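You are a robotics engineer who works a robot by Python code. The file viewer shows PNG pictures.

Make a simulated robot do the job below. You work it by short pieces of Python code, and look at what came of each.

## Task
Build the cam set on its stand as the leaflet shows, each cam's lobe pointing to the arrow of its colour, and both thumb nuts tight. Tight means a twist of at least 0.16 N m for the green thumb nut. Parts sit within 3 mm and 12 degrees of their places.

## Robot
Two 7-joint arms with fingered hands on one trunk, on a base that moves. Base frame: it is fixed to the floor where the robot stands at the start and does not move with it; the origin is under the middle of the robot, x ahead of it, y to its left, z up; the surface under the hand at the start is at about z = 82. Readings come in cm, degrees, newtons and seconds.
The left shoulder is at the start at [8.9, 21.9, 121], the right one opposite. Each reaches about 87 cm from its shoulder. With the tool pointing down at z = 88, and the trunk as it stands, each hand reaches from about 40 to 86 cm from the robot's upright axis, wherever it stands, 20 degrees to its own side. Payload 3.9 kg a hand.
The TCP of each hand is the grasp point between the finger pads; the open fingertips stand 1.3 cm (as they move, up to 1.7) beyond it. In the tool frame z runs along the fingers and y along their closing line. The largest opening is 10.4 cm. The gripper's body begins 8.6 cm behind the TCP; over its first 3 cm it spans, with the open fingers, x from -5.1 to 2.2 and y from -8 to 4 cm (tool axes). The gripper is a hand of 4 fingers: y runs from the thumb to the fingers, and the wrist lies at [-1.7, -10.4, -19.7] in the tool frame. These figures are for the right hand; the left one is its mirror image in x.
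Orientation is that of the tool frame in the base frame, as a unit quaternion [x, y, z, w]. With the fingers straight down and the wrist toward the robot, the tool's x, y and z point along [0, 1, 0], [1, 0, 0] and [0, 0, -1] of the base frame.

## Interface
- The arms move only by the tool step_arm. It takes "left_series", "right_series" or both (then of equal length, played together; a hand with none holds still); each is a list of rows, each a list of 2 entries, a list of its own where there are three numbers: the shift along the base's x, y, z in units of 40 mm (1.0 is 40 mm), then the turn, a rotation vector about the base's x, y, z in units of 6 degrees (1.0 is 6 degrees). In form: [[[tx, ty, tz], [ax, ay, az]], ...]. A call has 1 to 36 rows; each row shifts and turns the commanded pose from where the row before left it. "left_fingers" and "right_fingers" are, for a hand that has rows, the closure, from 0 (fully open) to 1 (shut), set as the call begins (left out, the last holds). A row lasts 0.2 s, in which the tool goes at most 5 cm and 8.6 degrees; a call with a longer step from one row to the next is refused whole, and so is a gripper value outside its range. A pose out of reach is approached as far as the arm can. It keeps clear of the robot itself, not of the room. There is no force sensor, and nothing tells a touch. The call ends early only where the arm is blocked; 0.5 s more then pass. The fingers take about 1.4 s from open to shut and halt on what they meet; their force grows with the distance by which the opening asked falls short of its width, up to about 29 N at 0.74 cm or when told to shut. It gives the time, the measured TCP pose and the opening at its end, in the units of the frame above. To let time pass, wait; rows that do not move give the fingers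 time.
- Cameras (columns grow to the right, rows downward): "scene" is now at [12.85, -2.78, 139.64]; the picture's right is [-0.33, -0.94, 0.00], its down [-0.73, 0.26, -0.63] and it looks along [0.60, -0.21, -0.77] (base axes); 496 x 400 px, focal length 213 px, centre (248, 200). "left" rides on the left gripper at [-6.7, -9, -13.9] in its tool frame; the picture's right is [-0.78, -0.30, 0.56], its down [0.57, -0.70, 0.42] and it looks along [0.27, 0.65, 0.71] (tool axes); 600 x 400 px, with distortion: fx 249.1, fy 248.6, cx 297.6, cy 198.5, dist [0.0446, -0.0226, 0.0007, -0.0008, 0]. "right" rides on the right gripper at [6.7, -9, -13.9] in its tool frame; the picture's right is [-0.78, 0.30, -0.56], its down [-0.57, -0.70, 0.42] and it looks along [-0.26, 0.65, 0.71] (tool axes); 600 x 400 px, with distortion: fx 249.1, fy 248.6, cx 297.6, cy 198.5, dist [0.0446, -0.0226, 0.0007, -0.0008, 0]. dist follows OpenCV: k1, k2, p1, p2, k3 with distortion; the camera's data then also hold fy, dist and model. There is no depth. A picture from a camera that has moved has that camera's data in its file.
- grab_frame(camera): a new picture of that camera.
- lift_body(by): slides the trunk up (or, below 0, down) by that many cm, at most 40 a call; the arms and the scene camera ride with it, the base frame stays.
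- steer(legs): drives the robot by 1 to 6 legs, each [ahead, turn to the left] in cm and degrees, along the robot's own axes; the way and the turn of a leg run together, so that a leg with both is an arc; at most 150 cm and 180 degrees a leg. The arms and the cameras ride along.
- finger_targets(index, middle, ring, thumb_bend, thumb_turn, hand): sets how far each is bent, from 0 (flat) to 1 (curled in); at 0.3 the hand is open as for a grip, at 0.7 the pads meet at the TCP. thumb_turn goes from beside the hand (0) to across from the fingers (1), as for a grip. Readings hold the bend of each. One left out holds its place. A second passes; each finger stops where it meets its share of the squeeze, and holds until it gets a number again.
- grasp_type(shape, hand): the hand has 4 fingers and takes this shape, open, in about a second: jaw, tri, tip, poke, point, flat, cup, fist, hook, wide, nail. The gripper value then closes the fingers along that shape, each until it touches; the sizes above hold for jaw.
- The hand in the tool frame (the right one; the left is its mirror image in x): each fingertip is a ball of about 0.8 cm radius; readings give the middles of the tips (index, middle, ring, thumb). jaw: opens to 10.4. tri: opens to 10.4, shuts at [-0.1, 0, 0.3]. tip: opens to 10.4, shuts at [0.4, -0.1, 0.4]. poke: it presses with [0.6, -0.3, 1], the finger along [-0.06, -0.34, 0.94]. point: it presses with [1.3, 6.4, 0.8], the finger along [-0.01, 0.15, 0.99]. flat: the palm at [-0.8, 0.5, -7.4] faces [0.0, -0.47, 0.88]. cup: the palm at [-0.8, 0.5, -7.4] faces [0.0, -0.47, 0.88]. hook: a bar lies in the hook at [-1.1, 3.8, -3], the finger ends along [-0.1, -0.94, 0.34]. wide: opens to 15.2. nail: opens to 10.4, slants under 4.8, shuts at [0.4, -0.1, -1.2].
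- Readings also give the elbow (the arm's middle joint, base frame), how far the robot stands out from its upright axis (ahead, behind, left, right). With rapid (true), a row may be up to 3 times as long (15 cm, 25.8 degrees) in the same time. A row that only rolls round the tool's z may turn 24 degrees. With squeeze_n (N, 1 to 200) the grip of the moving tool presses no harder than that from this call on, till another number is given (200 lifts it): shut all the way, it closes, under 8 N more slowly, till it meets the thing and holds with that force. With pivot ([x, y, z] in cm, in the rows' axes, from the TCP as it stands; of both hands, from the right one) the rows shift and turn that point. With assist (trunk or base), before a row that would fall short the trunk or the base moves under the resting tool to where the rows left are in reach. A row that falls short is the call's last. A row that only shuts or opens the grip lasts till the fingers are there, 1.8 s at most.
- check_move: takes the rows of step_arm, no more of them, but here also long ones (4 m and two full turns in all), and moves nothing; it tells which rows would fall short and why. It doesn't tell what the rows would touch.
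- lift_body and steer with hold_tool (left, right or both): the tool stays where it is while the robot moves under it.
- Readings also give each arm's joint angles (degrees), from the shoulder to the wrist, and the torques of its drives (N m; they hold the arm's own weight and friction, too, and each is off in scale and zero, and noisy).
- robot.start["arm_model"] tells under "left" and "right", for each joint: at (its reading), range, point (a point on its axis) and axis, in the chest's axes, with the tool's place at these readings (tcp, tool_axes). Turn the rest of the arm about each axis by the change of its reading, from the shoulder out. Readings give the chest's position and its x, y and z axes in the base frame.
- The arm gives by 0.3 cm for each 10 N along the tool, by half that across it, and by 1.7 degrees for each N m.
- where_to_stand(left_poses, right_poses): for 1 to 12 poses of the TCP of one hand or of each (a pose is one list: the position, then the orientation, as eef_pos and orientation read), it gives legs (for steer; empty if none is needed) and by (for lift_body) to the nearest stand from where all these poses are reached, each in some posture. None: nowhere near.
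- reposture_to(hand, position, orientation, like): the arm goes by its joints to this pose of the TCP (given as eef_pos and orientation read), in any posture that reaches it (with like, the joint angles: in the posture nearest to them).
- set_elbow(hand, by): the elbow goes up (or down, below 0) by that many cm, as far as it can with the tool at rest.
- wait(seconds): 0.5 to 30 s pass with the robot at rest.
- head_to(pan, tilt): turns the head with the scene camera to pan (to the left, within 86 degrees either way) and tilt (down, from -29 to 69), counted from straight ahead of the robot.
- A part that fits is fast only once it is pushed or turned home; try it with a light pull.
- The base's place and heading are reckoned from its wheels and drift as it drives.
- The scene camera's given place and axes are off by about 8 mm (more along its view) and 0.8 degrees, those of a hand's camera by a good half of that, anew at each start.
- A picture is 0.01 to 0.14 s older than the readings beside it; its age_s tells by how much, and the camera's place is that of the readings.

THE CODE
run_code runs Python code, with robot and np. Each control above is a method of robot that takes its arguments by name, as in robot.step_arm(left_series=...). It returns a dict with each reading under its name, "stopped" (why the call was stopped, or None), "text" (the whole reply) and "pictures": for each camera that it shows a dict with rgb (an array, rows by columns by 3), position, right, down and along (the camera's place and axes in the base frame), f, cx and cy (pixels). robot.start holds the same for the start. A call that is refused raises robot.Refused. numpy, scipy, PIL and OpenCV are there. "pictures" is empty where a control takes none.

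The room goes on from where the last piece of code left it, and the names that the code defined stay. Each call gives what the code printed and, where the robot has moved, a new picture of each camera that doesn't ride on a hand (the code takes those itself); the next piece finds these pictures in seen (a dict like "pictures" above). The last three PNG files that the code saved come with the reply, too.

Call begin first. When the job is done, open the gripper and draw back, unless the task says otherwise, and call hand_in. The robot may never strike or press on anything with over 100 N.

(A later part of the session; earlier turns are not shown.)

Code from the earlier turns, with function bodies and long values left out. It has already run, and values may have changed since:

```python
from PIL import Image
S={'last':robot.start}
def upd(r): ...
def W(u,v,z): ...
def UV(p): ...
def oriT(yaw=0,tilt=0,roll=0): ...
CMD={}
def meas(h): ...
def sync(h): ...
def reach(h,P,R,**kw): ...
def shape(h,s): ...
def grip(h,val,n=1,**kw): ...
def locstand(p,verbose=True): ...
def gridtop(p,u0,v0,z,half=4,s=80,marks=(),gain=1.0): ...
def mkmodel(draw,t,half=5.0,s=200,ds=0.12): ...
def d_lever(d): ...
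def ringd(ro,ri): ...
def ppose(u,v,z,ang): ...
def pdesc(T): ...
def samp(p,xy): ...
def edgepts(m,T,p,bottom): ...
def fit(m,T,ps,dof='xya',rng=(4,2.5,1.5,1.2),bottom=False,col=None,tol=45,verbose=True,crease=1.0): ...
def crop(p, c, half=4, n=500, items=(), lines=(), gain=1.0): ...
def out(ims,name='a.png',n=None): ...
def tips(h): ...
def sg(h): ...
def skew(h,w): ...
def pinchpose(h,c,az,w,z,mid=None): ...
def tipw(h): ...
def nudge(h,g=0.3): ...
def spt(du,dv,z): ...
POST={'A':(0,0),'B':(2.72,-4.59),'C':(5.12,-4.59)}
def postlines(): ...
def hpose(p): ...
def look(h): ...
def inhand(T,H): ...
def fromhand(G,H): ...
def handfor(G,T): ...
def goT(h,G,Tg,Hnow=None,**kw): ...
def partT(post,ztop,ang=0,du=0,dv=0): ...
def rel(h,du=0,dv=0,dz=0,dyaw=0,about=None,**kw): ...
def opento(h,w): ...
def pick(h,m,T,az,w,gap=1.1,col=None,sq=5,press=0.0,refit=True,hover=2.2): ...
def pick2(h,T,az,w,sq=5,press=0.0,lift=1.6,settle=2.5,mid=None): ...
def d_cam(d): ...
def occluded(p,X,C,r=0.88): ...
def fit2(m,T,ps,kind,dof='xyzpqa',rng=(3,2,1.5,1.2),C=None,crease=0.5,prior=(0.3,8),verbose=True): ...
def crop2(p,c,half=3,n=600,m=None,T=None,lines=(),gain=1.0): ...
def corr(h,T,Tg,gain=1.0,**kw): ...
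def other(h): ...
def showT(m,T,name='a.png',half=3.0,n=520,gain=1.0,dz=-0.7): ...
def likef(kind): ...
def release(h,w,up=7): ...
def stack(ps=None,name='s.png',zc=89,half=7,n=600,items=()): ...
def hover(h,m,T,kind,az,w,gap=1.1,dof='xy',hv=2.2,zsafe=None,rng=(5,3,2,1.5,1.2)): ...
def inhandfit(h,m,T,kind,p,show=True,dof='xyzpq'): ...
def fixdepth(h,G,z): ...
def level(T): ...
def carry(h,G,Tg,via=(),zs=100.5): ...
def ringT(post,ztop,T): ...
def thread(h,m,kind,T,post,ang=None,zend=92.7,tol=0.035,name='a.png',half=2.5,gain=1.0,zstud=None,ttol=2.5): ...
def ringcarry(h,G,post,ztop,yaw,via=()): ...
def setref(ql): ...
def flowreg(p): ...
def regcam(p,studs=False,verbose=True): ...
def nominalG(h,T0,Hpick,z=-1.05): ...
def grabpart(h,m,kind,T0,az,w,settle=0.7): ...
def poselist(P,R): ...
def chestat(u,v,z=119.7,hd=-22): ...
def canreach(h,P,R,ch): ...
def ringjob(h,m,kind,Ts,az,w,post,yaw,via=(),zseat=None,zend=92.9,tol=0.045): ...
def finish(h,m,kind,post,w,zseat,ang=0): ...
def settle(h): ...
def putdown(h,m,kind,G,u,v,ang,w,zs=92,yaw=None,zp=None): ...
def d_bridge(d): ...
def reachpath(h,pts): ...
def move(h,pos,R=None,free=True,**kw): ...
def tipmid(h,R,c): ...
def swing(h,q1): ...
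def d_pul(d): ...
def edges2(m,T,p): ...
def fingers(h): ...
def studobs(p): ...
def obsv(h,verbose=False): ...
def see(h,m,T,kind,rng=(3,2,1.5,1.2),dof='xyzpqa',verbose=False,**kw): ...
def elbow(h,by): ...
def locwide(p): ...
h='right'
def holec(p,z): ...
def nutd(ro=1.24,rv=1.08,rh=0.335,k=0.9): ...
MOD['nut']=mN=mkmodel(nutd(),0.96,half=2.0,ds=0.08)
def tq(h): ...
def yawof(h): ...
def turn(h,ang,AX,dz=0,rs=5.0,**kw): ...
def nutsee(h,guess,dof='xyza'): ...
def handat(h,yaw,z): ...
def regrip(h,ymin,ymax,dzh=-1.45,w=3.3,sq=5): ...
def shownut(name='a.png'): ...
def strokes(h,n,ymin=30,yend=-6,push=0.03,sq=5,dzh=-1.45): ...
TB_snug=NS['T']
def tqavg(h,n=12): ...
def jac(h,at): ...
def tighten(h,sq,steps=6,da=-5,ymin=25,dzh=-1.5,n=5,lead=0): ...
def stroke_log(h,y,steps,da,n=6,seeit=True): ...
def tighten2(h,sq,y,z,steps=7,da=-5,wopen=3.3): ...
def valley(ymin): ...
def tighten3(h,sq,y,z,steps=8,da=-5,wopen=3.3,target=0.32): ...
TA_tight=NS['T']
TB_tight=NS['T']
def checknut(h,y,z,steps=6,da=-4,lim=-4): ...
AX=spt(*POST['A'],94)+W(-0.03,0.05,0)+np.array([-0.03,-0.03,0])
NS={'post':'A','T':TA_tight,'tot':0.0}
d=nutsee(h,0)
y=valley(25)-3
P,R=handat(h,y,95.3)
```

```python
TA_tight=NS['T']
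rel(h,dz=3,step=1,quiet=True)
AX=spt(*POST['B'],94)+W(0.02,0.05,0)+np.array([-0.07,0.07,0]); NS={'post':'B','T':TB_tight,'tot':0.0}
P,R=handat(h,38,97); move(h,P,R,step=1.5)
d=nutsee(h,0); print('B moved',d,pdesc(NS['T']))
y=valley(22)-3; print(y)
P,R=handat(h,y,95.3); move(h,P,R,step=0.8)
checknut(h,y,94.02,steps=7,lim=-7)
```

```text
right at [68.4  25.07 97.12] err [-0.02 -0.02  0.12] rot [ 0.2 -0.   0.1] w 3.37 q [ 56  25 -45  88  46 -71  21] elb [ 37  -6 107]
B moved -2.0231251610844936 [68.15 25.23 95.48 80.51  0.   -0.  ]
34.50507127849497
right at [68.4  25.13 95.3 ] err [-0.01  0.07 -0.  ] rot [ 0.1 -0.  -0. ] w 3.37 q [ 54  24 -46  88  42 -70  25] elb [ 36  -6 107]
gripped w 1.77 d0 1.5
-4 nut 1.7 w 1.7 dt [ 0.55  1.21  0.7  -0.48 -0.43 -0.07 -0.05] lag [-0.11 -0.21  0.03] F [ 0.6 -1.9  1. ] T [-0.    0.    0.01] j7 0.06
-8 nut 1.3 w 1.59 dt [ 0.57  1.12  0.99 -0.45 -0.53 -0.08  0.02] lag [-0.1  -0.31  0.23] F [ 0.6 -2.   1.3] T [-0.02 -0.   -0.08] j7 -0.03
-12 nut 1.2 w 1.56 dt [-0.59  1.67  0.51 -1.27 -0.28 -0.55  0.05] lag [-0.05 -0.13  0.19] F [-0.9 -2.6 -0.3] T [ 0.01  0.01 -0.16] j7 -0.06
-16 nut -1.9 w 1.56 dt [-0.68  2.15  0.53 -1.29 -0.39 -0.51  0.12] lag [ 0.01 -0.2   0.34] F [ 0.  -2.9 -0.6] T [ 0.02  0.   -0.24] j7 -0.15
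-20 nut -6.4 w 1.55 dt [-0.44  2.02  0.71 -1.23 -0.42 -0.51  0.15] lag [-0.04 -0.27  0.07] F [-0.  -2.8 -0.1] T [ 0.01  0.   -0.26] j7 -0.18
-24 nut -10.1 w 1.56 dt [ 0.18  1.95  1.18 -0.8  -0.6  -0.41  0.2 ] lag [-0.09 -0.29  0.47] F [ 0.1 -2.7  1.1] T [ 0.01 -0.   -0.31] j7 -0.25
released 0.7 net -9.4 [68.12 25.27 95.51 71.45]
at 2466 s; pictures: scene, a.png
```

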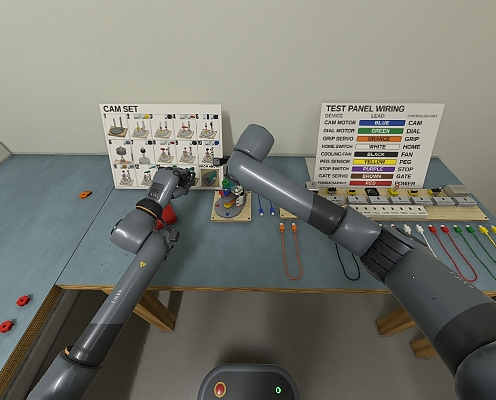

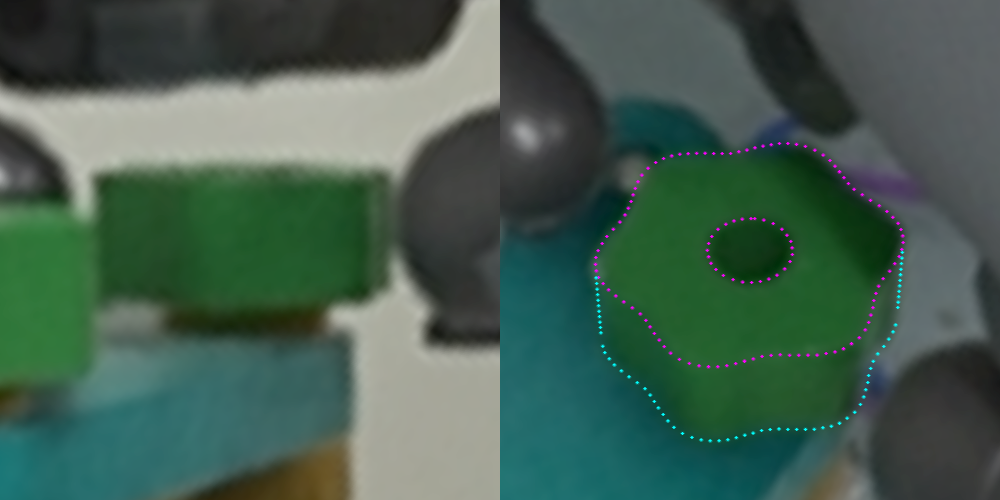

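```python
TB_tight=NS['T']
rel(h,dz=5,step=1,quiet=True)
P,R=W(70,22,101),oriT(25,0); print(reach(h,P,R)); move(h,P,R,step=1.5)
upd(robot.wait(seconds=10))
q=regcam(look(h),verbose=False); q['own']=1; o=obsv('left')
for nm,T0 in (('A',TA_tight),('B',TB_tight)):
    print(nm,'was',pdesc(T0)[:4],end=' '); fit2(mN,T0,[q,o],'green','xyza',(3,2,1.5,1.2),C=fingers(h),prior=(0.3,25))
out([crop(o,spt(1.3,-2.2,89.5),7.5,750,gain=1.3),crop(q,spt(1.3,-2.2,90),7.5,750,gain=1.3)])
Image.fromarray(q['raw']['rgb']).resize((1200,800),Image.LANCZOS).save('r.png')
import glob,os; print(sorted(glob.glob('*.png'),key=os.path.getmtime)); print(os.getcwd())
```

```text
True
right at [ 69.97  22.09 100.98] err [-0.03  0.09 -0.02] rot [-0.1  0.1  0.3] w 3.39 q [ 57  26 -41  89  40 -79  31] elb [ 37  -6 108]
A was [65.34 29.86 95.46 92.34] fit [65.34 29.87 95.48 93.26  0.   -0.  ] n [151, 87] med 0.12
B was [68.12 25.27 95.51 71.45] fit [68.14 25.25 95.49 72.93  0.   -0.  ] n [148, 92] med 0.14
['scan60.png', 'scan10.png', 'scan-65.png', 'rect.png', 'p1.png', 'p2.png', 'p3.png', 'ra.png', 'top.png', 'left.png', 'scene.png', 'scene2.png', 'right.png', 'b0.png', 's.png', 'b1.png', 'b.png', 'a.png', 'r.png']
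/workdir/runs/start0
at 2479 s; pictures: scene, a.png, r.png
```

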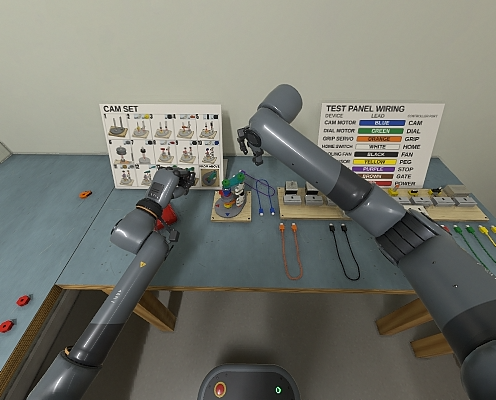

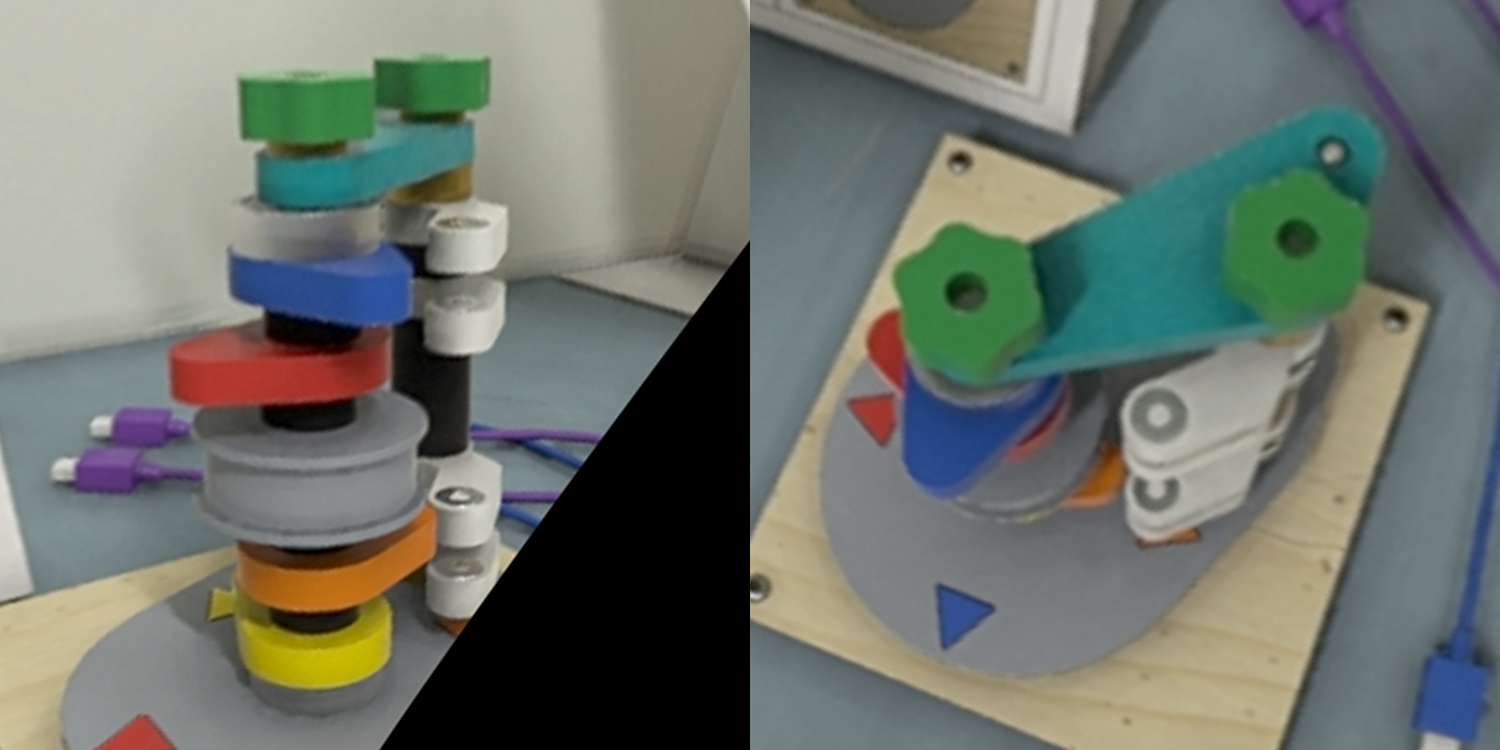

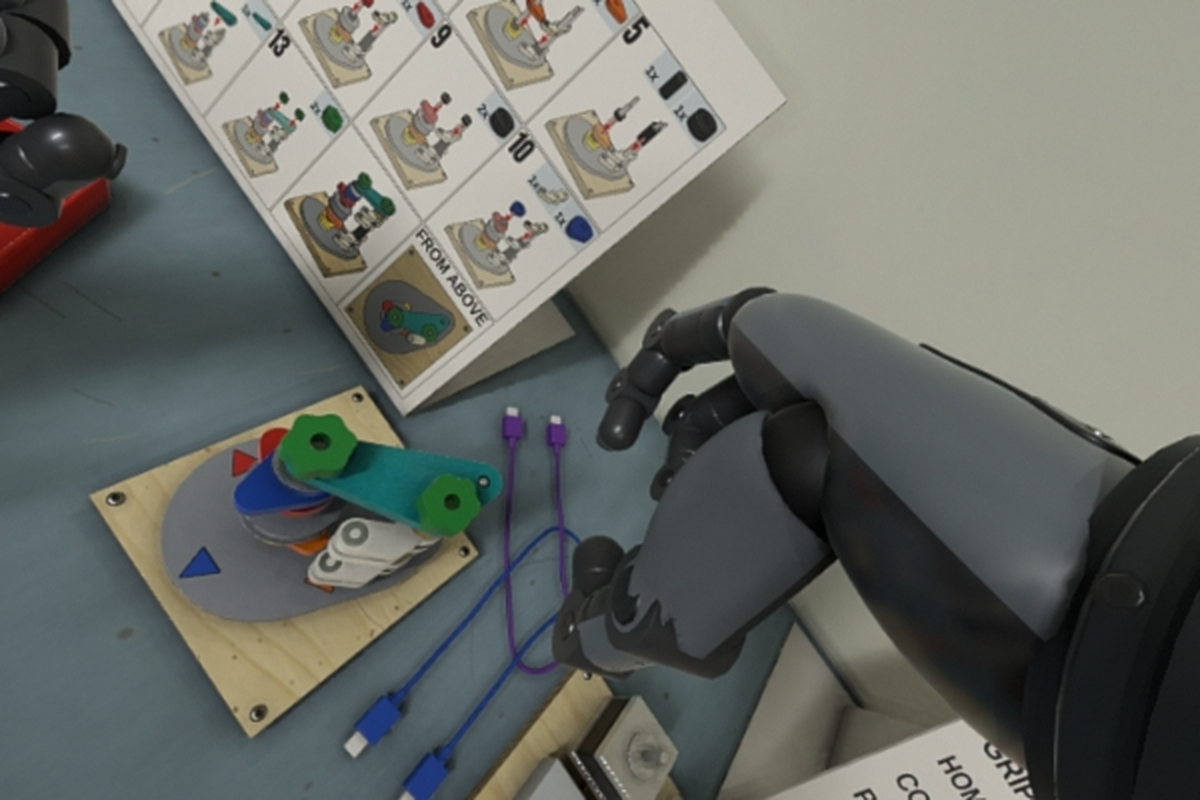

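```python
pl=q
P,R=W(58,4,102),oriT(10,0); print(reach('right',P,R)); move('right',P,R,step=2.5)
sync('left'); Pl,Rl=CMD['left']
P=Pl+W(-6,6,7); print(reach('left',P,Rl)); move('left',P,Rl,step=2)
P=Pl+W(-10,12,9); ok=reach('left',P,Rl); print(ok)
if ok: move('left',P,Rl,step=2)
for hh in ('right','left'):
    shape(hh,'jaw'); r=grip(hh,0.0); print(hh,r[hh+'_grip_width'],UV(meas(hh)[0]))
upd(robot.wait(seconds=3))
o=look('left'); s=robot.grab_frame(camera='scene')['pictures']['scene']
out([crop(o,spt(1.3,-2.2,89),8,650,gain=1.2),crop(s,spt(1.3,-2.2,89),12,650,gain=1.2)])
Image.fromarray(pl['raw']['rgb'][75:205,130:250]).resize((840,910),Image.LANCZOS).rotate(55,Image.BICUBIC,expand=False).save('leaf.png')
```

```text
True
right at [ 57.93   3.76 101.97] err [-0.07 -0.24 -0.03] rot [-0.2 -0.2  0. ] w 3.39 q [ 28  50 -22 128  40 -90  41] elb [ 25 -21 104]
True
left at [ 58.43  46.53 105.06] err [ 0.09 -0.09  0.02] rot [-0. -0. -0.] w 0.01 q [-15  40  -6 127   1  -3  36] elb [ 5 62 98]
True
left at [ 54.39  52.71 107.06] err [0.06 0.1  0.02] rot [-0.  0.  0.] w 0.01 q [-28  49   6 130   7   5  42] elb [  0  66 103]
right 9.53 [ 57.9    3.88 101.9 ]
left 10.28 [ 54.34  52.77 107.03]
at 2492 s; pictures: scene, a.png, leaf.png
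```

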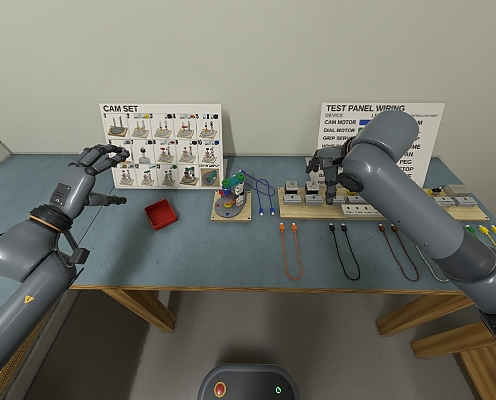

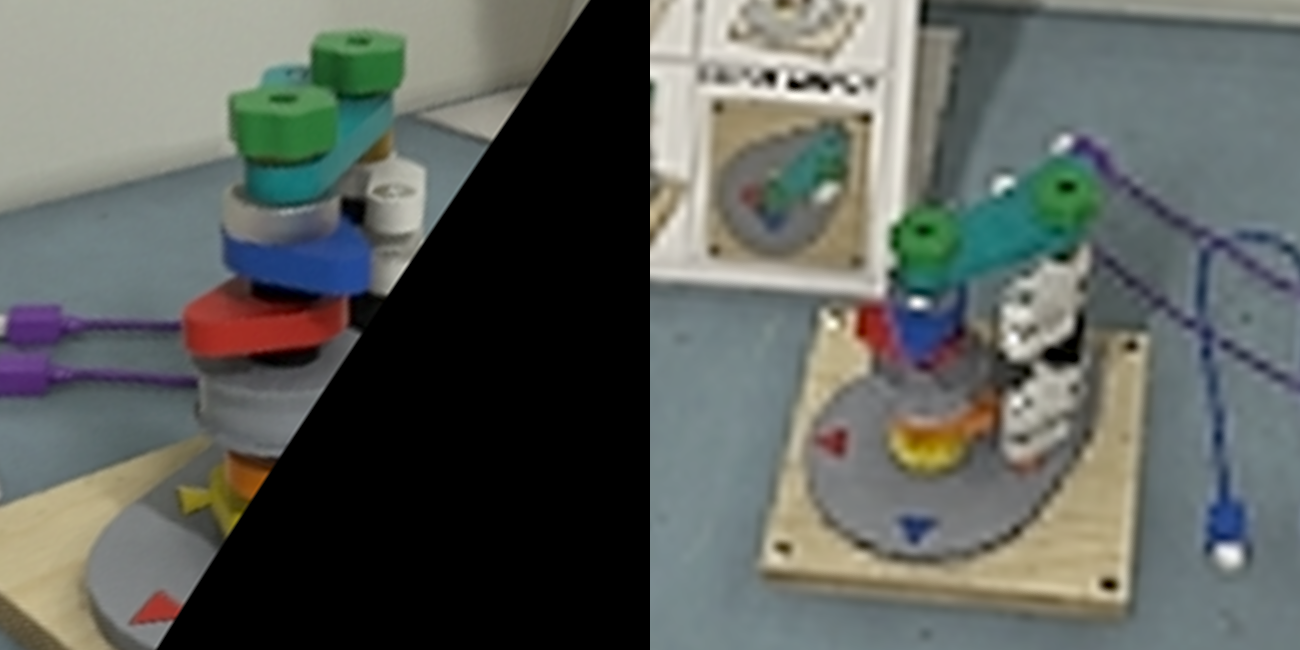

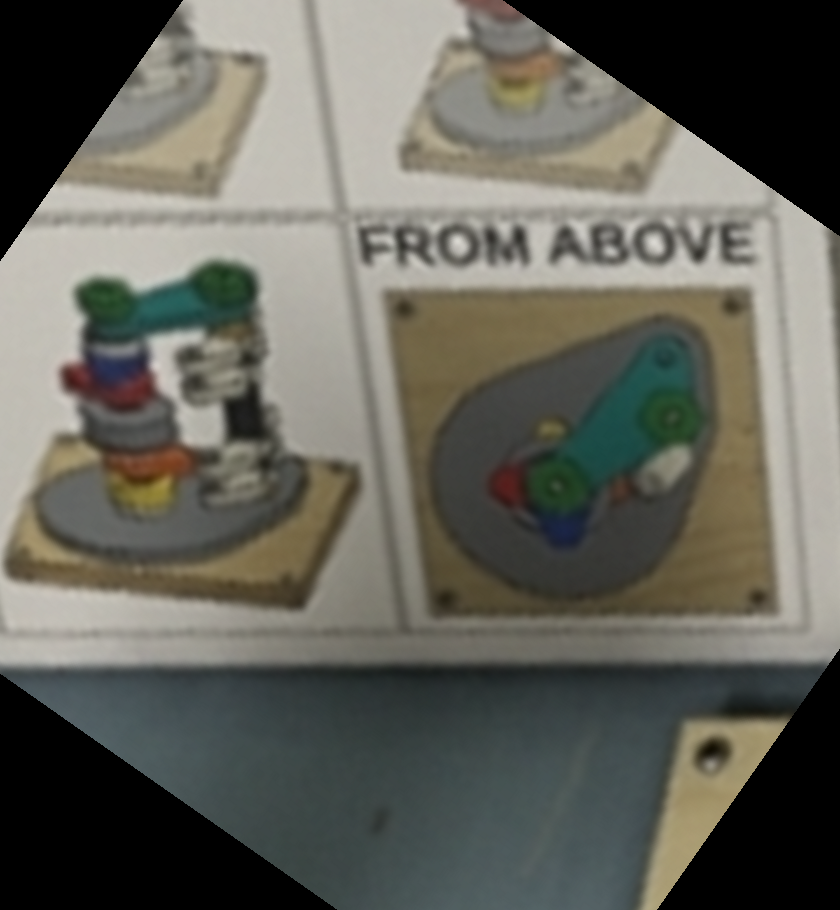

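Request:
hand_in()

```text
Handed in.
```

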